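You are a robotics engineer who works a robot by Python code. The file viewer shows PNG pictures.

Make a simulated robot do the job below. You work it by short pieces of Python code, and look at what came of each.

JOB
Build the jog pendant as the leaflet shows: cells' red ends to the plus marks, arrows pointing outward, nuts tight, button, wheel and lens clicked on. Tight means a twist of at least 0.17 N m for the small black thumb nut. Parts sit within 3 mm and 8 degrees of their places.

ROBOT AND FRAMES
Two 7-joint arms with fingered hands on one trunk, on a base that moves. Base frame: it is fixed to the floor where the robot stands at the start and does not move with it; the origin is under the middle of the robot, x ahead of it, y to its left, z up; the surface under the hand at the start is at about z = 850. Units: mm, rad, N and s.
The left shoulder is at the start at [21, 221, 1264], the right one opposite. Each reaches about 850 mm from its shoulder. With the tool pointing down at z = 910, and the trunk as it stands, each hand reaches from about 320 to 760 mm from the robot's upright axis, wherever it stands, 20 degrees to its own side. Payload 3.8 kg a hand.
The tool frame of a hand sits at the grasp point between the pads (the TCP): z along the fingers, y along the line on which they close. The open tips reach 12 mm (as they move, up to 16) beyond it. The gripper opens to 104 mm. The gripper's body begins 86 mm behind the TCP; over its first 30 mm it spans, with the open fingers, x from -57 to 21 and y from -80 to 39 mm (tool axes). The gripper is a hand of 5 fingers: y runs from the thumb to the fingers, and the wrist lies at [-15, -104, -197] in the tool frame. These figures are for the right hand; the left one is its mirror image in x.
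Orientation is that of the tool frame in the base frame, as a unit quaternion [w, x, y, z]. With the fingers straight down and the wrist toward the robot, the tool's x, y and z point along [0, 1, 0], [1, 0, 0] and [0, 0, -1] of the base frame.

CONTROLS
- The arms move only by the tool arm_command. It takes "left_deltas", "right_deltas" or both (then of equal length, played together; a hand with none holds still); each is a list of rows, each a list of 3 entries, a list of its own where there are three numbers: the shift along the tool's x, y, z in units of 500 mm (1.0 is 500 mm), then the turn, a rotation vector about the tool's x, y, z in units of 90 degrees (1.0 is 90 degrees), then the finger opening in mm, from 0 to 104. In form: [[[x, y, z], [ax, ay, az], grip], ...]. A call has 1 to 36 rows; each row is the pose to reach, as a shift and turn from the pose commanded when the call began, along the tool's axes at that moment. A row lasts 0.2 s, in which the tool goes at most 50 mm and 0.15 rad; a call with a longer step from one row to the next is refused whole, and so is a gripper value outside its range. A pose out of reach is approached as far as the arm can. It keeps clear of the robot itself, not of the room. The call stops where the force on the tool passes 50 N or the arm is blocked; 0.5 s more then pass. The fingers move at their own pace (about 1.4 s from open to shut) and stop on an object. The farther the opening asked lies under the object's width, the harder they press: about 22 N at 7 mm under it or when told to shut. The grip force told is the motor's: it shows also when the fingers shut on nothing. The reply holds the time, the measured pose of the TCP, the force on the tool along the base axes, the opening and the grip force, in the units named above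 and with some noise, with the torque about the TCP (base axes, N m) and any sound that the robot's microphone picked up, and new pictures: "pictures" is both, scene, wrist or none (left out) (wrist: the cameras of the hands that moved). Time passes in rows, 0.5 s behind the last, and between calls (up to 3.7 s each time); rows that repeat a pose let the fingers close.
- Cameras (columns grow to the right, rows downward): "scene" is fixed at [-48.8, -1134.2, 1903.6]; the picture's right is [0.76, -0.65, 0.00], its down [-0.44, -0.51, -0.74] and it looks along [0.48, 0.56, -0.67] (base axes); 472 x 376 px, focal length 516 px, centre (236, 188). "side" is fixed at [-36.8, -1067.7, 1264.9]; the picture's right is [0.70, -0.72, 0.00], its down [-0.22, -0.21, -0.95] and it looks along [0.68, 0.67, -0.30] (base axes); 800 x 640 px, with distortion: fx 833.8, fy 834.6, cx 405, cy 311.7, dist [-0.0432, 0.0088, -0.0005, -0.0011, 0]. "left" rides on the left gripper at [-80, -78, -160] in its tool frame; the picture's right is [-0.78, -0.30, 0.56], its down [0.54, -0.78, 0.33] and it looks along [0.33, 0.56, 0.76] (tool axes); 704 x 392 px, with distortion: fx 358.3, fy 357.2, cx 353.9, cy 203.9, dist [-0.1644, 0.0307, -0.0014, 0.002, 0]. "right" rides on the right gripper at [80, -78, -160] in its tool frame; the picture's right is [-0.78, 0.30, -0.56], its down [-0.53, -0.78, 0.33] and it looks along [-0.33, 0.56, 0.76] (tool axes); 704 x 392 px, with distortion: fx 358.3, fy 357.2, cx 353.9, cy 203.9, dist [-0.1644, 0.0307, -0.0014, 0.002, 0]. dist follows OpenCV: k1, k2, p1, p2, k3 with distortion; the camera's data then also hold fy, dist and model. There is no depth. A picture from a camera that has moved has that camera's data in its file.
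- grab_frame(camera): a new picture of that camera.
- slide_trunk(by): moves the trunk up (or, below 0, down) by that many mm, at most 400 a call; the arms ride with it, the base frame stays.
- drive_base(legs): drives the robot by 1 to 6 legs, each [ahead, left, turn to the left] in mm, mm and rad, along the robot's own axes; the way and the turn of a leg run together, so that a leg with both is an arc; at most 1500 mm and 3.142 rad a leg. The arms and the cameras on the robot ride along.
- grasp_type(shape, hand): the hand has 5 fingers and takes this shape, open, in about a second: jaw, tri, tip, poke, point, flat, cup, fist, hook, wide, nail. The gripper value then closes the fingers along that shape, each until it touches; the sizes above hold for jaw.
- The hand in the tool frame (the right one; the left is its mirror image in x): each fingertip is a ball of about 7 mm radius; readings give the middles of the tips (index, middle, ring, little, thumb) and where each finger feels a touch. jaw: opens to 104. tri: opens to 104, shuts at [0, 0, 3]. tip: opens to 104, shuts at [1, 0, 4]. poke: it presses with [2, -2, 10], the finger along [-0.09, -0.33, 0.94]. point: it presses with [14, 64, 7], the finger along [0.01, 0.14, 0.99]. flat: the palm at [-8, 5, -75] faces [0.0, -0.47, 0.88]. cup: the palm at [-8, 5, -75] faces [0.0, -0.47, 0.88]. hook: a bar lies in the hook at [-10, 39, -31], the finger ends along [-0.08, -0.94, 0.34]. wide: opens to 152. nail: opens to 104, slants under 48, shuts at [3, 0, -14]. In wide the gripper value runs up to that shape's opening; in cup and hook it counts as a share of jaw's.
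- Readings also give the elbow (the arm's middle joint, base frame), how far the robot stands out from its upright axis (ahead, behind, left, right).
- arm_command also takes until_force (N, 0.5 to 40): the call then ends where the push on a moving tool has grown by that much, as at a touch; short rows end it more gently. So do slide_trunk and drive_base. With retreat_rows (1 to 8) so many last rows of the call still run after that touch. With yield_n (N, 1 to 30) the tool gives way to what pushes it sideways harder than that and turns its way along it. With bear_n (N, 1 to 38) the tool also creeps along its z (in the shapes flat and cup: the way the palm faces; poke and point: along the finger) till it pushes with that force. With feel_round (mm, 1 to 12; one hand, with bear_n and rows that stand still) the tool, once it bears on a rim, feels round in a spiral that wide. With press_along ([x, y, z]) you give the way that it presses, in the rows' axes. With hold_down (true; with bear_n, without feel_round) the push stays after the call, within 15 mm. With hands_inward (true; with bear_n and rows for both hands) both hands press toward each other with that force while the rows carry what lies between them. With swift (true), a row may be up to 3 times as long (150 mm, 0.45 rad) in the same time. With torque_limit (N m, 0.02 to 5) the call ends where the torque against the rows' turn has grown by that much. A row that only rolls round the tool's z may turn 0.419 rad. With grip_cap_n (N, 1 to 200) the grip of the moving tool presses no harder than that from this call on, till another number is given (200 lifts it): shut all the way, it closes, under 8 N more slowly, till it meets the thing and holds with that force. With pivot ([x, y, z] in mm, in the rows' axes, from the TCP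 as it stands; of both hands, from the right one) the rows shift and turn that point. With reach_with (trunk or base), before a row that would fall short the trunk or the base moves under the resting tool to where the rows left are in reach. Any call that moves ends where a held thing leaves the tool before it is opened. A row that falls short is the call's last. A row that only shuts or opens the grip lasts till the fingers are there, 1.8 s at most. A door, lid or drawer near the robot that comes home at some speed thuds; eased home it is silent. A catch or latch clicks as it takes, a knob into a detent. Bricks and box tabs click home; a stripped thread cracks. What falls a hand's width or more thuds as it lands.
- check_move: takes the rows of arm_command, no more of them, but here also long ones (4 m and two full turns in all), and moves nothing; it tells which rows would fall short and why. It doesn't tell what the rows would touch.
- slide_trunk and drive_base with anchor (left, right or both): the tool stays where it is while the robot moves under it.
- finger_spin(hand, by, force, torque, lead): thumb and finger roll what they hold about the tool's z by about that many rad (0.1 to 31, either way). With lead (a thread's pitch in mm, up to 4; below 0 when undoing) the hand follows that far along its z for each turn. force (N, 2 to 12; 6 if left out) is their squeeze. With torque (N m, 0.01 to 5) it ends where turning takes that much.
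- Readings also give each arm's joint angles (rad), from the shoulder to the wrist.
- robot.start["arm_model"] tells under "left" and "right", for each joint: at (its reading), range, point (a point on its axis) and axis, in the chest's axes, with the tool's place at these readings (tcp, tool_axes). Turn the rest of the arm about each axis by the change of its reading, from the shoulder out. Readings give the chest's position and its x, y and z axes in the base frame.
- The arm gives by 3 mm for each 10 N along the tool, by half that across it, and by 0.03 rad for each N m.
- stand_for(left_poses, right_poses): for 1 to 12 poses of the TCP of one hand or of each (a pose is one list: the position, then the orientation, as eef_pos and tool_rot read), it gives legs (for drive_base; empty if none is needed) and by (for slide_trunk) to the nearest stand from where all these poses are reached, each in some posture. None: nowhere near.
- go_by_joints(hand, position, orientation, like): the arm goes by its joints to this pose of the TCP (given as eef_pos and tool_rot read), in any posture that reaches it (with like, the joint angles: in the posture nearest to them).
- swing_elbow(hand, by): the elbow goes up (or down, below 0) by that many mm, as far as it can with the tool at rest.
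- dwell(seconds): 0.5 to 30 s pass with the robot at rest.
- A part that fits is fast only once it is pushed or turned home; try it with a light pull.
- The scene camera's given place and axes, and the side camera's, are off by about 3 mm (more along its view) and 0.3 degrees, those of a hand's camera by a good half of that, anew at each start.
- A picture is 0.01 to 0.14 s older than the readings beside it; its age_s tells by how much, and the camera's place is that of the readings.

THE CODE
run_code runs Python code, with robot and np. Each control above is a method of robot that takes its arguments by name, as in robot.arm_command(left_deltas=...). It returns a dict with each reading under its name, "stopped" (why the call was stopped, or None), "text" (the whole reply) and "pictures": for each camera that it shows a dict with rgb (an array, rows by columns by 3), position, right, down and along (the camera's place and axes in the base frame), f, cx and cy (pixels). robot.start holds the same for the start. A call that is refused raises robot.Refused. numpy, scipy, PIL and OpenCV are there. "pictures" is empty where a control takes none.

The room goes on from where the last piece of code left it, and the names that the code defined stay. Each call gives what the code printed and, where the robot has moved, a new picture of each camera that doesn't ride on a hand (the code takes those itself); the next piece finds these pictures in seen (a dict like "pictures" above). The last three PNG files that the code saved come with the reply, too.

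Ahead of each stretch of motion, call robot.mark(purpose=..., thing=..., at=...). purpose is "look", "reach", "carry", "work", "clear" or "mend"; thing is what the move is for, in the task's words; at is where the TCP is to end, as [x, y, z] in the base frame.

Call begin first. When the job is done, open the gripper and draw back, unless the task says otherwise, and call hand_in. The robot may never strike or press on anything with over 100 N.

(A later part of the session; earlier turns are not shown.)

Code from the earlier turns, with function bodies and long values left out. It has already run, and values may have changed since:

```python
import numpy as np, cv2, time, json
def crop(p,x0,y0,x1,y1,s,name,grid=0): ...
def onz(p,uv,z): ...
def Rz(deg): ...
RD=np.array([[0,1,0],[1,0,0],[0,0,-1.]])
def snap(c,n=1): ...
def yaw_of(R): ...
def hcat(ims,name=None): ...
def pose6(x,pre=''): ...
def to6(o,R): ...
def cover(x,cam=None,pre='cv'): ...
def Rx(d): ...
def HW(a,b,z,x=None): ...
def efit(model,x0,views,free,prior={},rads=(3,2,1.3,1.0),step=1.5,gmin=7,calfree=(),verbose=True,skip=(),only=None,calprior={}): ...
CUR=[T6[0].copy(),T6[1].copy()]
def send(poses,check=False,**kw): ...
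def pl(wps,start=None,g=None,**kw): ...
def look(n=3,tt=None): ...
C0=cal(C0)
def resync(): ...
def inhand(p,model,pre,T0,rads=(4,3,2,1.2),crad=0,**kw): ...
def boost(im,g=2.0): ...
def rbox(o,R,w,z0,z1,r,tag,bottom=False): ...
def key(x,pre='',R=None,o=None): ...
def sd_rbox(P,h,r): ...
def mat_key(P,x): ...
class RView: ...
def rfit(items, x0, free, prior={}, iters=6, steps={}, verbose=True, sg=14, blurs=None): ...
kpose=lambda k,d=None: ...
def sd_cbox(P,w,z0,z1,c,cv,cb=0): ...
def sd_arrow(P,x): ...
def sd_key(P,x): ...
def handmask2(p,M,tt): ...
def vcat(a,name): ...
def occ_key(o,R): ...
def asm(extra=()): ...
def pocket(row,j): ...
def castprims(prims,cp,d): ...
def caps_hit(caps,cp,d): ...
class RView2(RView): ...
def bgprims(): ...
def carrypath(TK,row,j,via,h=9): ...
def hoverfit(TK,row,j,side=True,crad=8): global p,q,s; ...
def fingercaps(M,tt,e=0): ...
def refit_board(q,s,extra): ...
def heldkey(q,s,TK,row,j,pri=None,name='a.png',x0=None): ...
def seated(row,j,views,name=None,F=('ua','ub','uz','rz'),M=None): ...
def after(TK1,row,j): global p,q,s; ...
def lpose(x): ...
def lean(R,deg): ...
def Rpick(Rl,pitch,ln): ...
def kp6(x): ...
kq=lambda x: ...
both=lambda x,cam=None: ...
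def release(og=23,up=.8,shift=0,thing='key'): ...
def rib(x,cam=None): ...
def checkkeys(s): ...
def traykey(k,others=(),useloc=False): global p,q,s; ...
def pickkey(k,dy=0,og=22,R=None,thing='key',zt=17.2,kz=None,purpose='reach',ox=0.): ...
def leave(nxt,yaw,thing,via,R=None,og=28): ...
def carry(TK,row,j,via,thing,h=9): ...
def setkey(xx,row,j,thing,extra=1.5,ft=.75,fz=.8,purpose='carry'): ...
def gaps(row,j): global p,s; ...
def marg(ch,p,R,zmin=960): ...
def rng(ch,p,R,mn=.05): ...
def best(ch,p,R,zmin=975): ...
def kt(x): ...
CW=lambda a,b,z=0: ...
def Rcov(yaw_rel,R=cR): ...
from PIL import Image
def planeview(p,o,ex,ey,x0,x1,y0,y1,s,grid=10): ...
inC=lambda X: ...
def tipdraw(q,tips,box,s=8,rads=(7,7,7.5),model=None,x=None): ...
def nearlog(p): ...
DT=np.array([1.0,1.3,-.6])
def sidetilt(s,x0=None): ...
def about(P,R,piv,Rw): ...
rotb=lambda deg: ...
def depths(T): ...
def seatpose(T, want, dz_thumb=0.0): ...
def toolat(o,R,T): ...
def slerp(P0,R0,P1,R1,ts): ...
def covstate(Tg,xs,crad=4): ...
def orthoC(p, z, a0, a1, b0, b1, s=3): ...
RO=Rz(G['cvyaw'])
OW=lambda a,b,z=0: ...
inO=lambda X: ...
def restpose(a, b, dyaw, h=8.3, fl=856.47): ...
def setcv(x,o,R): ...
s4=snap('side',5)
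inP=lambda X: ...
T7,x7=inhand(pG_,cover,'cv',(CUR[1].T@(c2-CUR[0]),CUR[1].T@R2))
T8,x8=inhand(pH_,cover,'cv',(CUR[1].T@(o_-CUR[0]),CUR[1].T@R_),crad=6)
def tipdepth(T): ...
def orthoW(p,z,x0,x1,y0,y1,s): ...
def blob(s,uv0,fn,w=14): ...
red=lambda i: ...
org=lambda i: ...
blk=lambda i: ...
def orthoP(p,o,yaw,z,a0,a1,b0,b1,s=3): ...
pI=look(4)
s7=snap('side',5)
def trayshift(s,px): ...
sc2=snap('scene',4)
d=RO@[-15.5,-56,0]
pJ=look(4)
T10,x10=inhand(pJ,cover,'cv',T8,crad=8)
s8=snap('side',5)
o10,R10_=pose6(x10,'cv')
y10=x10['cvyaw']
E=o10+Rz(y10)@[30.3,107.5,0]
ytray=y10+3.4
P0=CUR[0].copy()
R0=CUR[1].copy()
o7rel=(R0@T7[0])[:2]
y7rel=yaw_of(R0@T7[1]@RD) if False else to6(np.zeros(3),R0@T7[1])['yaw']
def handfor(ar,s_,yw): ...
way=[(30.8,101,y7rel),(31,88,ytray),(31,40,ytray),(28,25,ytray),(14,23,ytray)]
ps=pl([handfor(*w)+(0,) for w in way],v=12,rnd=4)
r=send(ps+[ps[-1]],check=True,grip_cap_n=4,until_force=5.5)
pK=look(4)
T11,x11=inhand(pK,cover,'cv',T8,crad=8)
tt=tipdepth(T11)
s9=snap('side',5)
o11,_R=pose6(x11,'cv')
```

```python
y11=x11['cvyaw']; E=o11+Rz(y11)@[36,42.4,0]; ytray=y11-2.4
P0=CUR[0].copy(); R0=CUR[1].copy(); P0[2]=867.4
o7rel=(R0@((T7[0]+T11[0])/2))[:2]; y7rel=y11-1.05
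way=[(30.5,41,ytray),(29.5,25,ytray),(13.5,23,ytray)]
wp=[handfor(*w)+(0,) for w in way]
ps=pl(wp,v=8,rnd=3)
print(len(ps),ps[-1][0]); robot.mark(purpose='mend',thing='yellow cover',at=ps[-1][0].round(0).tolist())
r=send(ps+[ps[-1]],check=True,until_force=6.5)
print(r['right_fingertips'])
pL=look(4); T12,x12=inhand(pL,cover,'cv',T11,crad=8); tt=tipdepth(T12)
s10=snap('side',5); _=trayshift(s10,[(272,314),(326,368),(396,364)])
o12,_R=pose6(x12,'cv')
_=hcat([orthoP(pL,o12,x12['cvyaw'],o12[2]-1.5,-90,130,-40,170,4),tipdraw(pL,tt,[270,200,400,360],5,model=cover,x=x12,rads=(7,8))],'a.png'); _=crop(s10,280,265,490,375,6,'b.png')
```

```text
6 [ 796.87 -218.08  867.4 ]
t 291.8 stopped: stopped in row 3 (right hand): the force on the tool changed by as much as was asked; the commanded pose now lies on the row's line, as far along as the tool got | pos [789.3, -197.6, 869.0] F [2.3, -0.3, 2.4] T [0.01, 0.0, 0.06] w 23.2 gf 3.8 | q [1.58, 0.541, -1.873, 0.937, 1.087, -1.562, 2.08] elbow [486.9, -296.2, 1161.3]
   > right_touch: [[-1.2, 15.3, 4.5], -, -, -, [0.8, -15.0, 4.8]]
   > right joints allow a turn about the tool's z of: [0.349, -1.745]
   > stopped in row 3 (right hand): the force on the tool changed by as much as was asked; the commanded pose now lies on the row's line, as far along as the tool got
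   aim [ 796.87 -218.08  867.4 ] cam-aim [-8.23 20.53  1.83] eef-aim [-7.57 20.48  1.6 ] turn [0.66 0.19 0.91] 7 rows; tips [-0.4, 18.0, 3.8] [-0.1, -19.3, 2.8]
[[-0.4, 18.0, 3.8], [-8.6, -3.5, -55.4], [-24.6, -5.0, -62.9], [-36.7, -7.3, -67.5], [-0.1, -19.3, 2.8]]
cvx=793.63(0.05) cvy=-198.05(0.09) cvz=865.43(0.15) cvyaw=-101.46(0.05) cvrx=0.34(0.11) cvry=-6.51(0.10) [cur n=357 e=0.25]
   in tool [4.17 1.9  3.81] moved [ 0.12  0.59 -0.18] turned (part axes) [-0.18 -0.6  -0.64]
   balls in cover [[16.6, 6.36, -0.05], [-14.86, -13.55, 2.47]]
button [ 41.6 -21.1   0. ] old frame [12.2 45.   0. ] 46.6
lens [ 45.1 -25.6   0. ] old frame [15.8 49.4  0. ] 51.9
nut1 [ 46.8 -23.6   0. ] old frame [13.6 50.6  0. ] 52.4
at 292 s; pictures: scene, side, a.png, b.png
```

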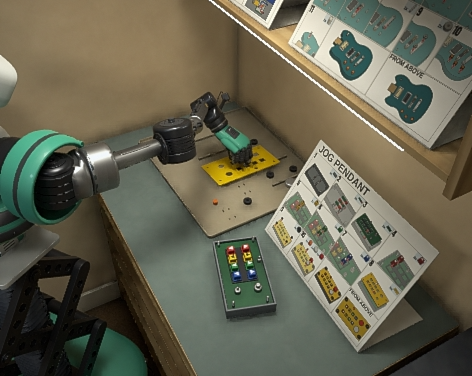

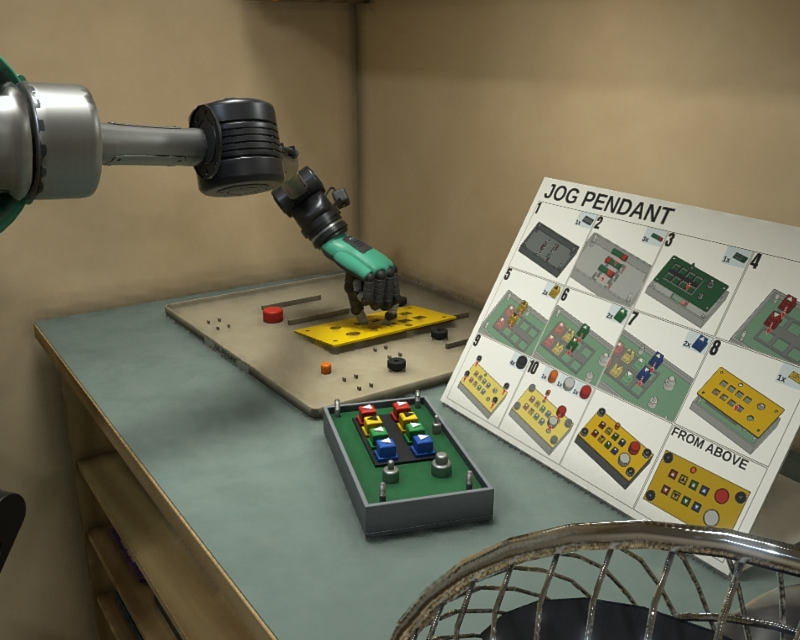

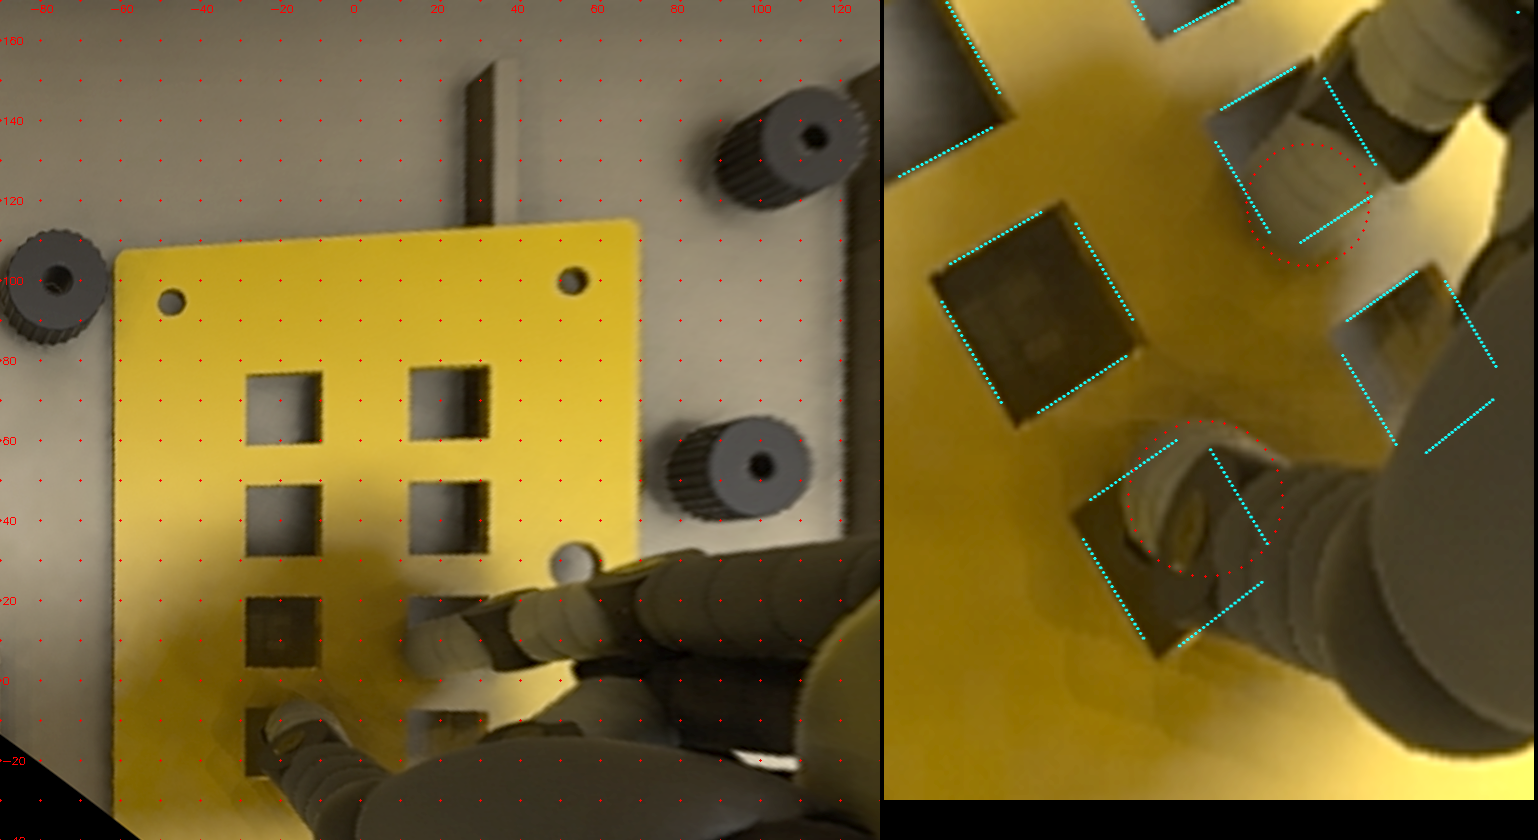

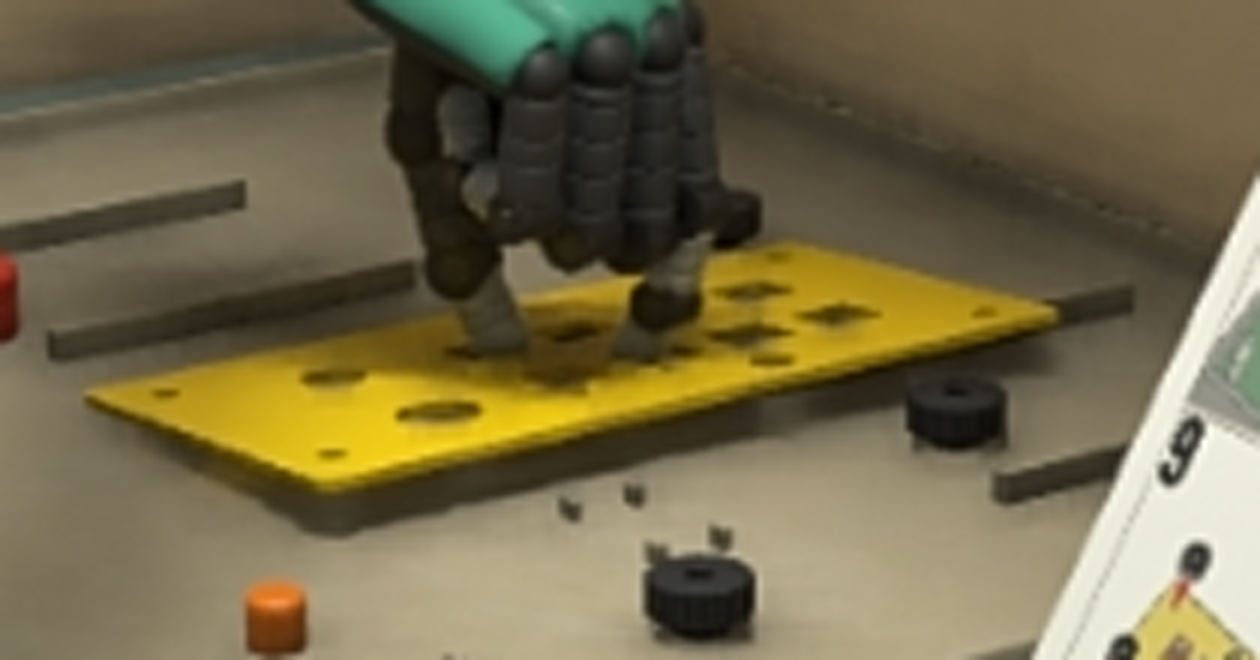

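```python
y12=x12['cvyaw']; E=o12+Rz(y12)@[31.5,35.8,0]; ytray=y12-.6
P0=CUR[0].copy(); R0=CUR[1].copy(); P0[2]=867.6
o7rel=(R0@T12[0]+R0@[-.8,-1.2,0])[:2]; y7rel=y12
way=[(30,24.5,ytray),(14,23,ytray)]
ps=pl([handfor(*w)+(0,) for w in way],v=7,rnd=3)
print(len(ps),ps[-1][0]); robot.mark(purpose='mend',thing='yellow cover',at=ps[-1][0].round(0).tolist())
r=send(ps+[ps[-1]]*2,check=True,until_force=13)
print(r['right_fingertips'])
pM_=look(4); T13,x13=inhand(pM_,cover,'cv',T12,crad=8); tt=tipdepth(T13)
s11=snap('side',5); _=trayshift(s11,[(272,314),(326,368),(396,364)])
o13,_R=pose6(x13,'cv')
_=hcat([orthoP(pM_,o13,x13['cvyaw'],o13[2]-1.5,-90,130,-40,170,4),tipdraw(pM_,tt,[270,200,400,360],5,model=cover,x=x13,rads=(7,8))],'a.png'); _=crop(s11,280,265,490,375,6,'b.png')
```

```text
6 [ 799.41 -217.85  867.6 ]
t 293.7 stopped: None | pos [798.0, -214.7, 868.0] F [-0.8, 1.7, 4.3] T [0.06, 0.03, 0.01] w 23.4 gf 3.9 | q [1.571, 0.553, -1.861, 0.888, 1.082, -1.538, 2.042] elbow [487.8, -301.6, 1158.4]
   > right_mean force: [0.37, 2.94, 5.01]
   > right_touch: [[-1.7, 13.5, 4.6], -, -, -, [0.6, -15.2, 4.9]]
   > right joints allow a turn about the tool's z of: [0.349, -1.745]
   aim [ 799.41 -217.85  867.6 ] cam-aim [-0.44  2.68  0.43] eef-aim [-1.41  3.15  0.4 ] turn [0.92 0.04 0.74] 8 rows; tips [-0.3, 15.9, 3.9] [1.6, -21.6, 2.9]
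[[-0.3, 15.9, 3.9], [-8.6, -3.5, -55.4], [-24.6, -5.0, -62.9], [-36.7, -7.3, -67.5], [1.6, -21.6, 2.9]]
cvx=803.83(0.05) cvy=-216.51(0.09) cvz=864.69(0.16) cvyaw=-103.70(0.05) cvrx=0.75(0.11) cvry=-7.25(0.10) [cur n=352 e=0.26]
   in tool [4.61 0.13 2.93] moved [ 0.44 -1.77 -0.88] turned (part axes) [ 0.2  -0.75 -1.63]
   balls in cover [[16.27, 6.39, -1.18], [-15.64, -13.19, 1.94]]
button [ 41.6 -21.1   0. ] old frame [12.2 45.   0. ] 46.6
lens [ 45.1 -25.5   0. ] old frame [15.8 49.4  0. ] 51.8
nut1 [ 46.8 -23.5   0. ] old frame [13.5 50.6  0. ] 52.3
at 294 s; pictures: scene, side, a.png, b.png
```

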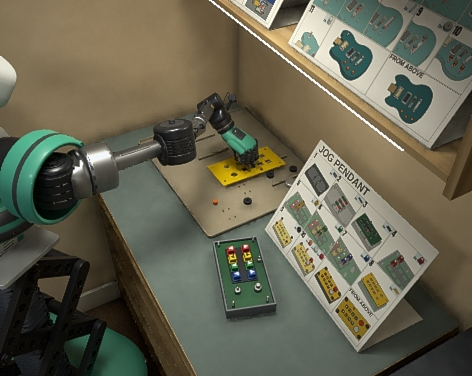

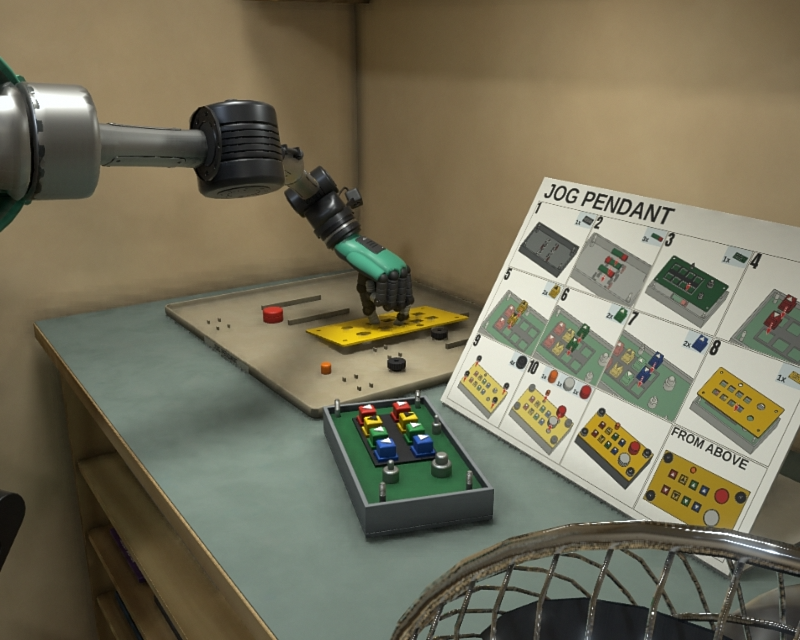

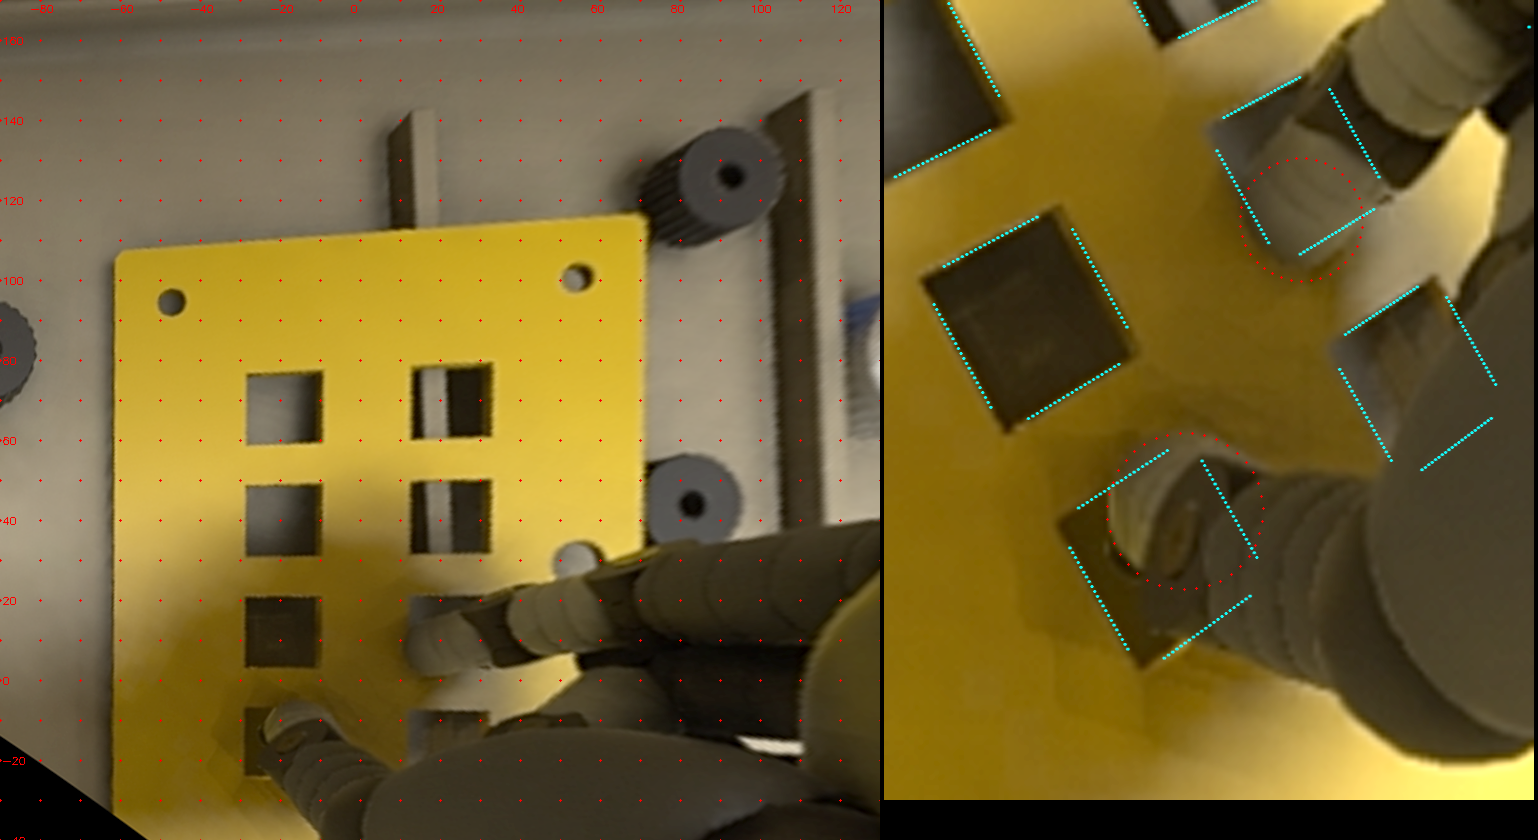

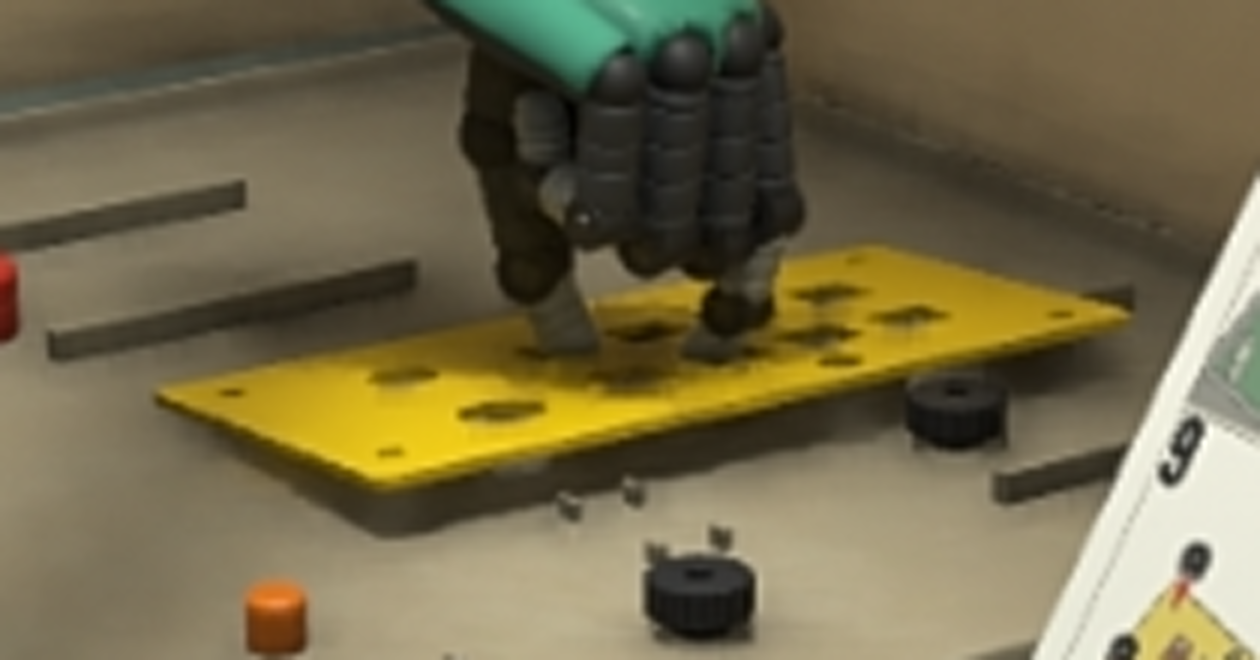

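```python
y13=x13['cvyaw']; ea=Rz(y13)@[1,0,0]; P0=CUR[0].copy(); R0=CUR[1].copy()
thb=np.array([0,-18.5,2.7])+DT; R1_=R0@Rx(-1.7); off=R0@thb-R1_@thb
ps=[(P0+ea*3+[0,0,-.5]+off*.4,R0@Rx(-.7),0),(P0+ea*7+[0,0,-1]+off,R1_,0),(P0+ea*8.3+[0,0,-1.2]+off,R1_,0),(P0+ea*6.5+[0,0,-1.8]+off,R1_,0)]+[(P0+ea*5.6+[0,0,-2.2]+off,R1_,0)]*3
r=send(ps,check=True)
print(r['right_fingertips'])
pN_=look(4); T14,x14=inhand(pN_,cover,'cv',T13,crad=6); tt=tipdepth(T14)
s12=snap('side',5)
o14,_R=pose6(x14,'cv')
_=hcat([orthoP(pN_,o14,x14['cvyaw'],o14[2]-1.5,-90,130,-40,170,4),tipdraw(pN_,tt,[270,200,400,360],5,model=cover,x=x14,rads=(7,8))],'a.png'); _=crop(s12,280,265,490,375,6,'b.png')
```

```text
t 295.2 stopped: None | pos [796.7, -221.5, 868.4] F [-0.3, 3.0, 7.4] T [0.13, 0.03, -0.02] w 26.5 gf 3.8 | q [1.569, 0.562, -1.871, 0.906, 1.061, -1.55, 2.056] elbow [487.4, -303.2, 1160.6]
   > right_mean force: [-0.2, 2.48, 6.9]
   > right_touch: [[0.2, 14.2, 3.2], -, -, -, [2.4, -18.1, 5.7]]
   > right joints allow a turn about the tool's z of: [0.349, -1.745]
   aim [ 798.05 -223.2   865.9 ] cam-aim [0.79 0.18 3.55] eef-aim [-1.35  1.7   2.5 ] turn [0.71 0.18 0.59] 7 rows; tips [0.3, 18.3, 2.7] [0.2, -20.1, 2.9]
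[[0.3, 18.3, 2.7], [-8.6, -3.5, -55.4], [-24.6, -5.0, -62.9], [-36.7, -7.3, -67.5], [0.2, -20.1, 2.9]]
cvx=802.45(0.04) cvy=-222.86(0.09) cvz=864.27(0.15) cvyaw=-104.33(0.06) cvrx=2.34(0.10) cvry=-5.12(0.09) [cur n=352 e=0.23]
   in tool [4.23 1.08 1.74] moved [-0.38  0.96 -1.18] turned (part axes) [ 0.56  3.5  -0.61]
   balls in cover [[16.85, 8.19, -1.42], [-14.58, -13.85, -0.1]]
at 295 s; pictures: scene, side, a.png, b.png
```

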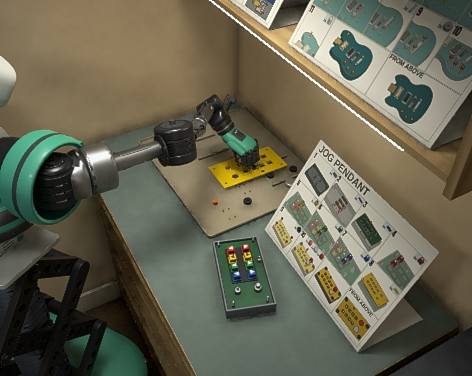

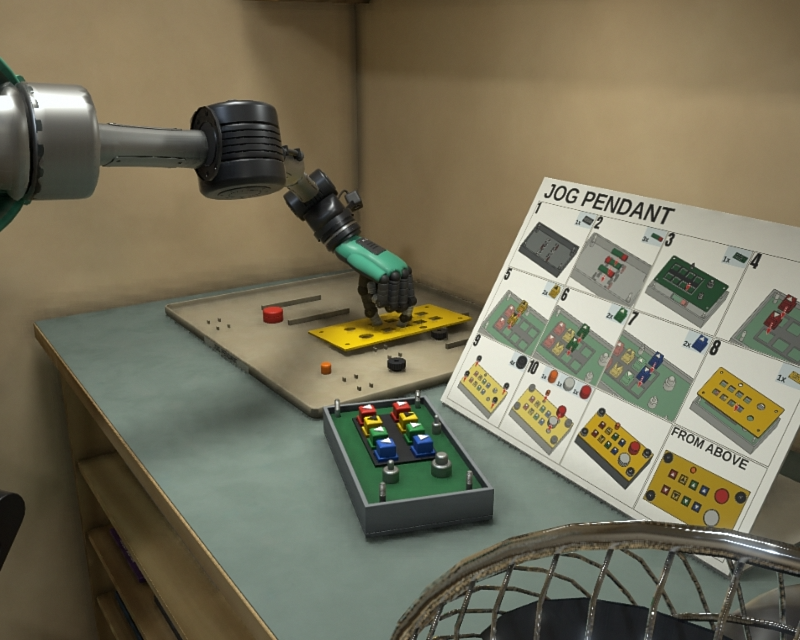

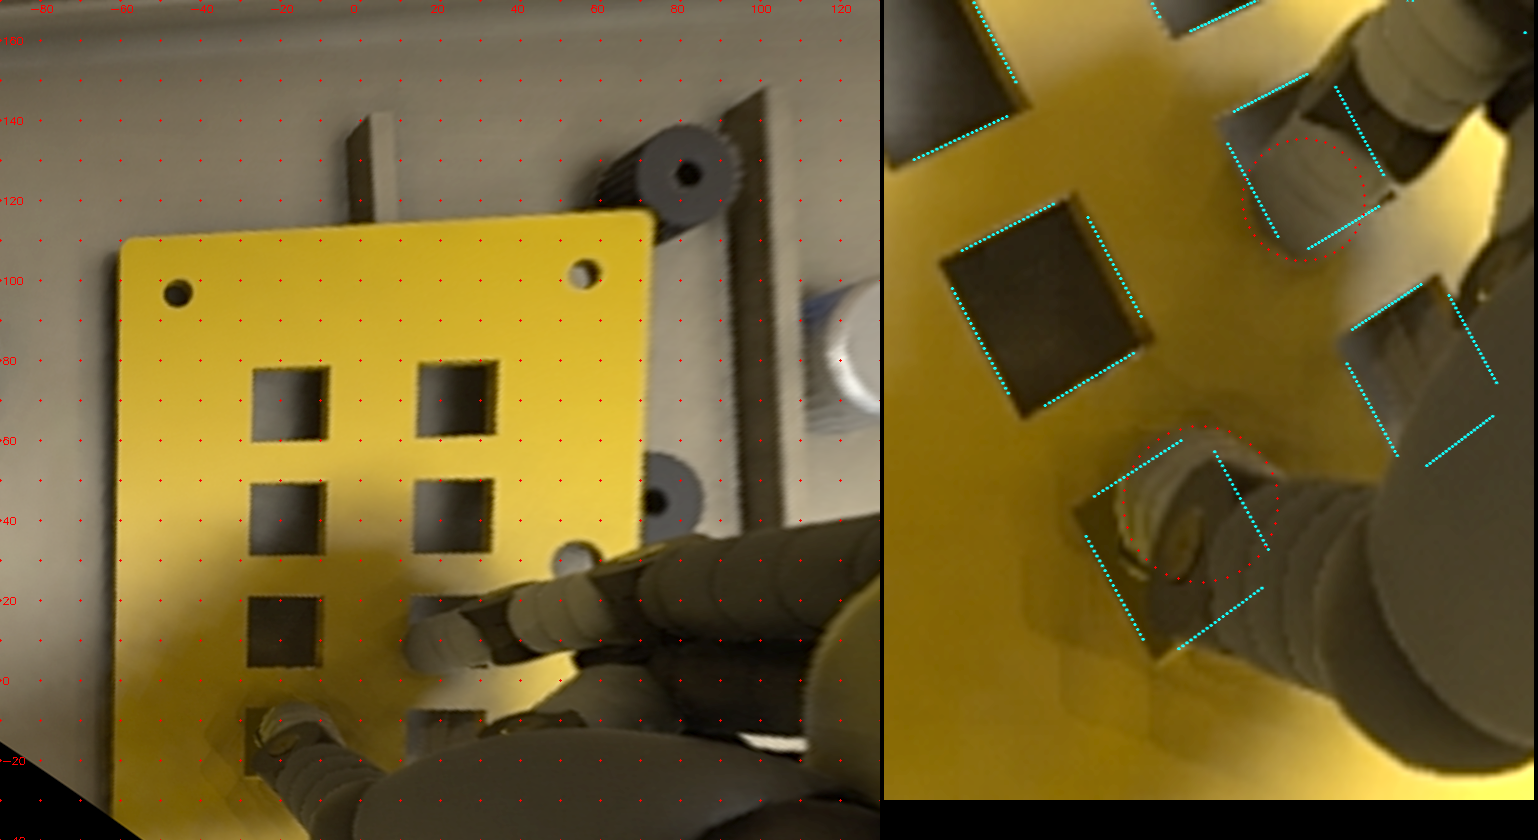

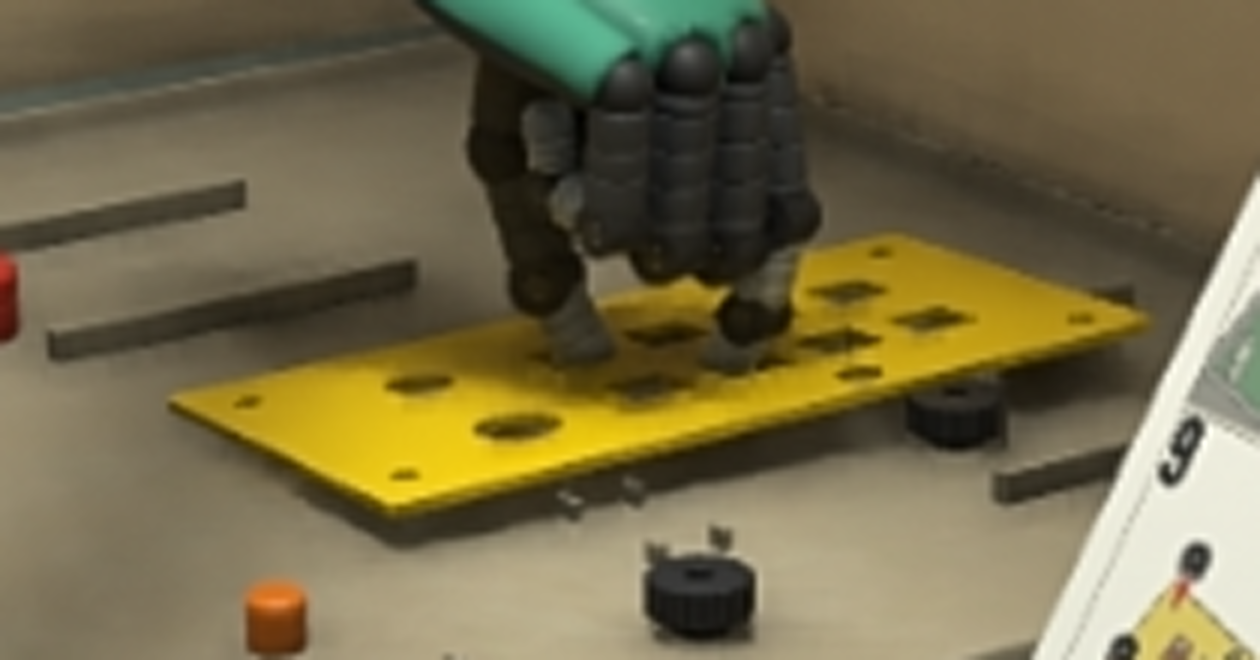

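```python
P0=CUR[0].copy(); R0=CUR[1].copy()
r=send([(P0-ea*.6+[0,0,-.3],R0,0)]*6,grip_cap_n=25)
print(r['right_fingertips'])
pO=look(4); T15,x15=inhand(pO,cover,'cv',T14,crad=4); tt=tipdepth(T15)
s13=snap('side',5); x13s=sidetilt(s13,efit(cover,x15,[s13],['cvx','cvy','cvyaw'],rads=(5,3,2,1.2),step=2))
_=hcat([tipdraw(pN_,tt,[290,205,390,345],7,model=cover,x=x14,rads=(7,8)),tipdraw(pO,tt,[290,205,390,345],7,model=cover,x=x15,rads=(7,8))],'a.png'); _=crop(s13,340,290,440,345,12,'b.png')
```

```text
t 296.5 stopped: None | pos [798.4, -220.9, 868.2] F [1.0, 1.4, 7.6] T [0.13, 0.01, 0.0] w 22.6 gf 22.3 | q [1.567, 0.559, -1.871, 0.902, 1.059, -1.55, 2.056] elbow [488.3, -304.1, 1155.6]
   > right_mean force: [0.12, 1.5, 7.73]
   > right_touch: [[-0.4, 15.1, 3.2], -, -, -, [0.6, -15.3, 4.8]]
   > right joints allow a turn about the tool's z of: [0.349, -1.745]
   aim [ 798.19 -222.62  865.6 ] cam-aim [-1.46  1.23  3.48] eef-aim [0.21 1.72 2.6 ] turn [0.75 0.19 0.69] 6 rows; tips [0.2, 17.6, 2.7] [0.7, -18.3, 3.6]
[[0.2, 17.6, 2.7], [-8.3, -2.5, -58.0], [-24.6, -5.3, -65.4], [-36.7, -6.1, -70.0], [0.7, -18.3, 3.6]]
cvx=802.71(0.04) cvy=-223.26(0.09) cvz=864.25(0.15) cvyaw=-103.22(0.05) cvrx=2.06(0.10) cvry=-5.39(0.09) [cur n=351 e=0.23]
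   in tool [4.   2.07 1.55] moved [-0.24  0.99 -0.19] turned (part axes) [-0.18 -0.22  1.11]
   balls in cover [[15.52, 7.05, -1.64], [-14.58, -12.5, -0.26]]
cvx=807.61(0.20) cvy=-215.99(0.22) cvyaw=-103.63(0.20) [side n=554 e=0.24]
   side: [ 807.35 -215.79  864.48 -102.97    1.99   -4.32] corners z [np.float64(856.1), np.float64(863.8), np.float64(865.2), np.float64(872.8)]
at 297 s; pictures: scene, side, a.png, b.png
```

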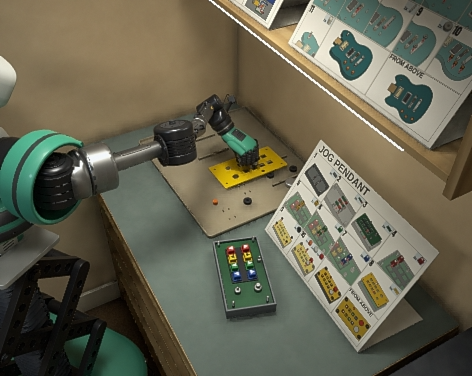

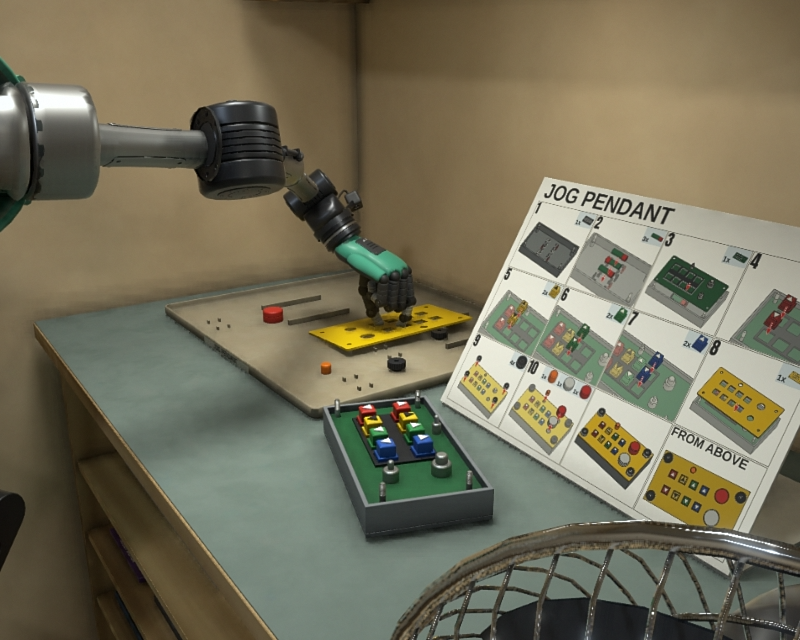

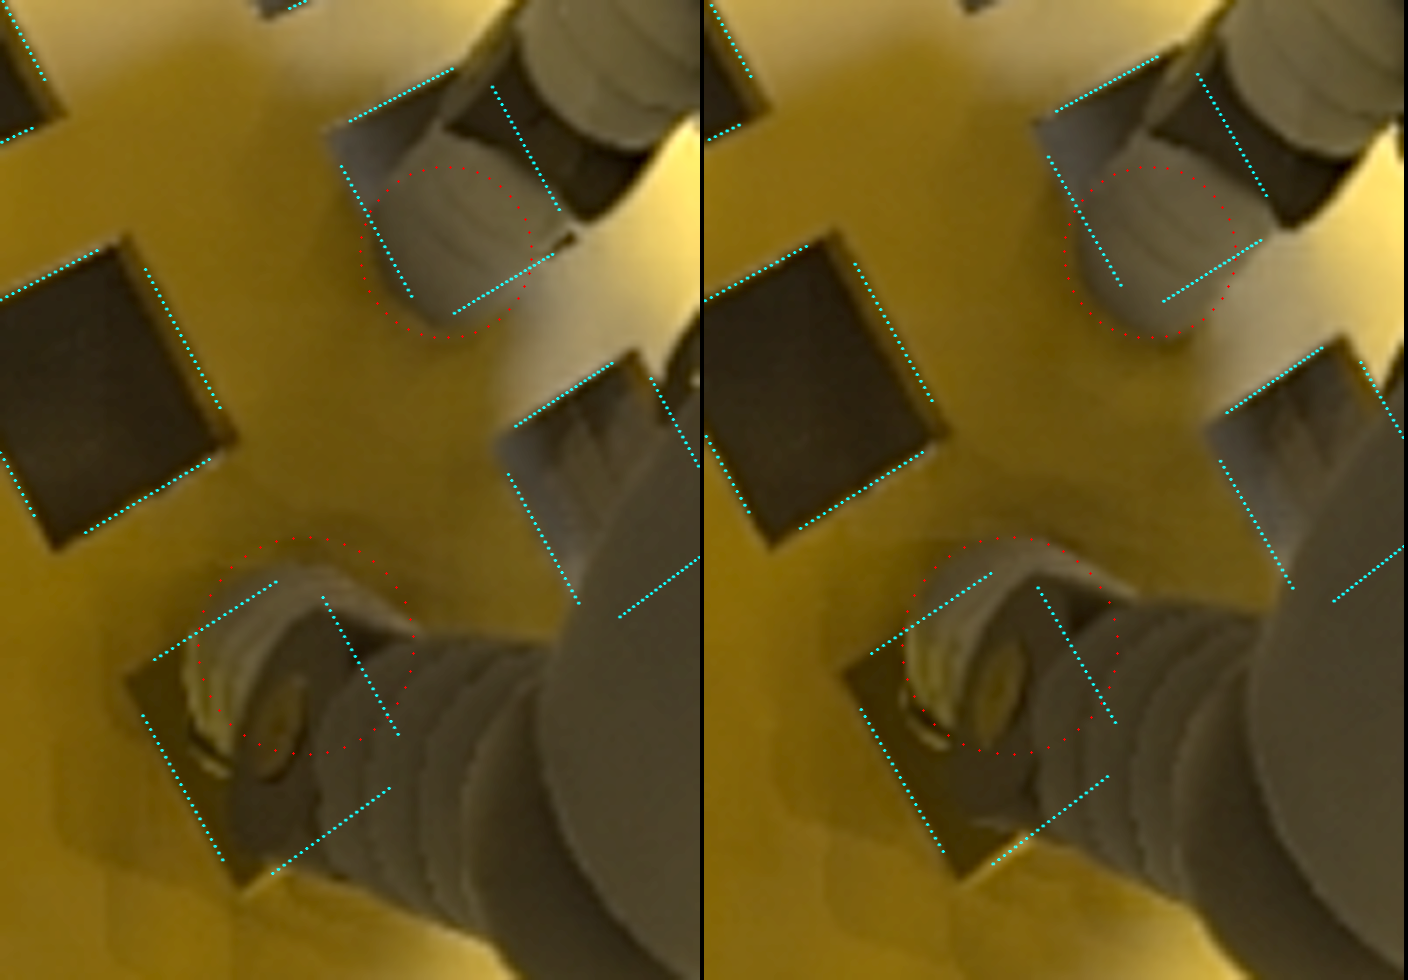

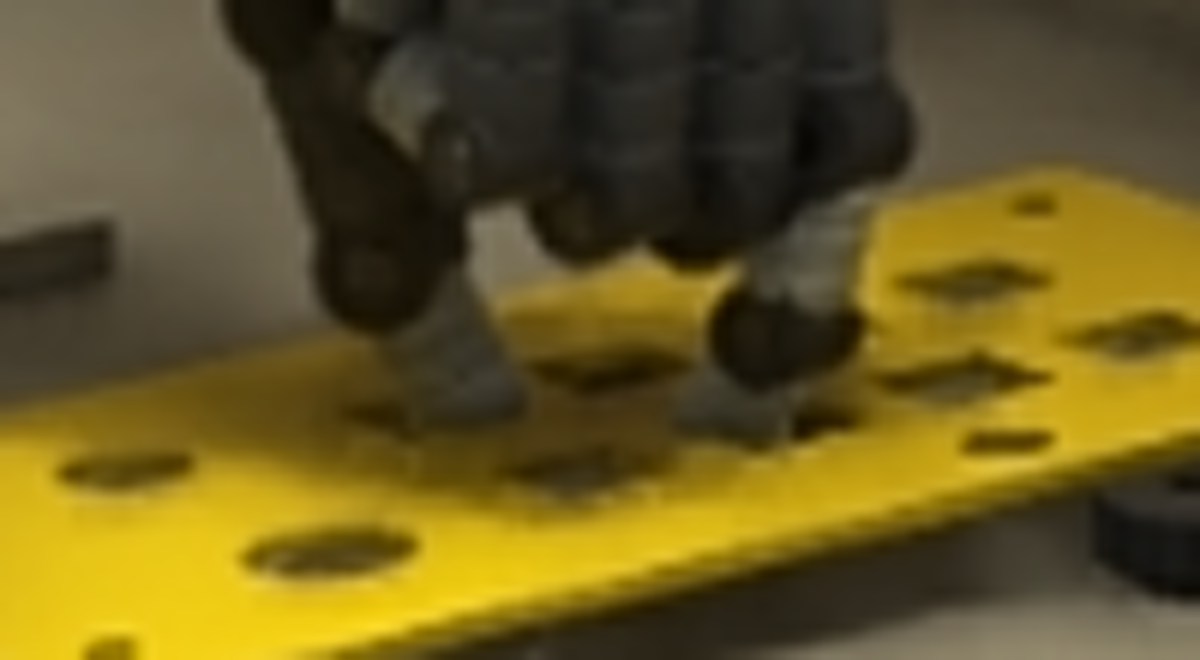

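```python
P0=CUR[0].copy(); R0=CUR[1].copy()
robot.mark(purpose='carry',thing='yellow cover',at=HW(0,-2,908).round(0).tolist())
r=send([(P0+ea*-.4+[0,0,z],R0,0) for z in(1.2,2.8,4.4,5.8,6.5,6.5,6.5)],check=True)
print(r['right_fingertips'])
pQ=look(4); T16,x16=inhand(pQ,cover,'cv',T15,crad=4); tt=tipdepth(T16)
s14=snap('side',5); x14s=sidetilt(s14,x13s)
_=hcat([tipdraw(pO,tt,[290,205,390,345],7,model=cover,x=x15,rads=(7,8)),tipdraw(pQ,tt,[290,205,390,345],7,model=cover,x=x16,rads=(7,8))],'a.png'); _=vcat([crop(s13,280,285,490,365,6,'t.jpg'),crop(s14,280,285,490,365,6,'t.jpg')],'b.png')
```

```text
t 298.2 stopped: None | pos [797.3, -221.1, 873.9] F [0.7, 0.8, 6.2] T [0.07, 0.06, -0.01] w 18.4 gf 22.2 | q [1.574, 0.562, -1.868, 0.909, 1.059, -1.56, 2.053] elbow [487.7, -303.1, 1163.8]
   > right_mean force: [0.29, 0.56, 6.01]
   > right_touch: [[0.3, 12.7, 9.7], -, -, -, [-1.1, -13.5, 9.0]]
   > right joints allow a turn about the tool's z of: [0.349, -1.745]
   aim [ 798.28 -222.23  872.1 ] cam-aim [-1.2  -0.65  1.46] eef-aim [-0.98  1.13  1.8 ] turn [0.67 0.23 0.52] 7 rows; tips [0.9, 13.7, 2.1] [-0.3, -12.5, 1.5]
[[0.9, 13.7, 2.1], [-8.3, -2.5, -58.0], [-24.6, -5.3, -65.4], [-36.7, -6.1, -70.0], [-0.3, -12.5, 1.5]]
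cvx=801.29(0.04) cvy=-223.35(0.09) cvz=865.93(0.15) cvyaw=-103.36(0.05) cvrx=1.63(0.11) cvry=-6.36(0.09) [cur n=366 e=0.22]
   in tool [2.42 1.54 6.34] moved [-1.58 -0.53  4.8 ] turned (part axes) [-0.45 -0.98 -0.11]
   balls in cover [[11.58, 7.0, 3.09], [-9.46, -8.63, 4.59]]
   side: [ 806.88 -215.35  864.13 -103.43    1.51   -5.36] corners z [np.float64(855.6), np.float64(861.4), np.float64(866.9), np.float64(872.6)]
at 298 s; pictures: scene, side, a.png, b.png
```

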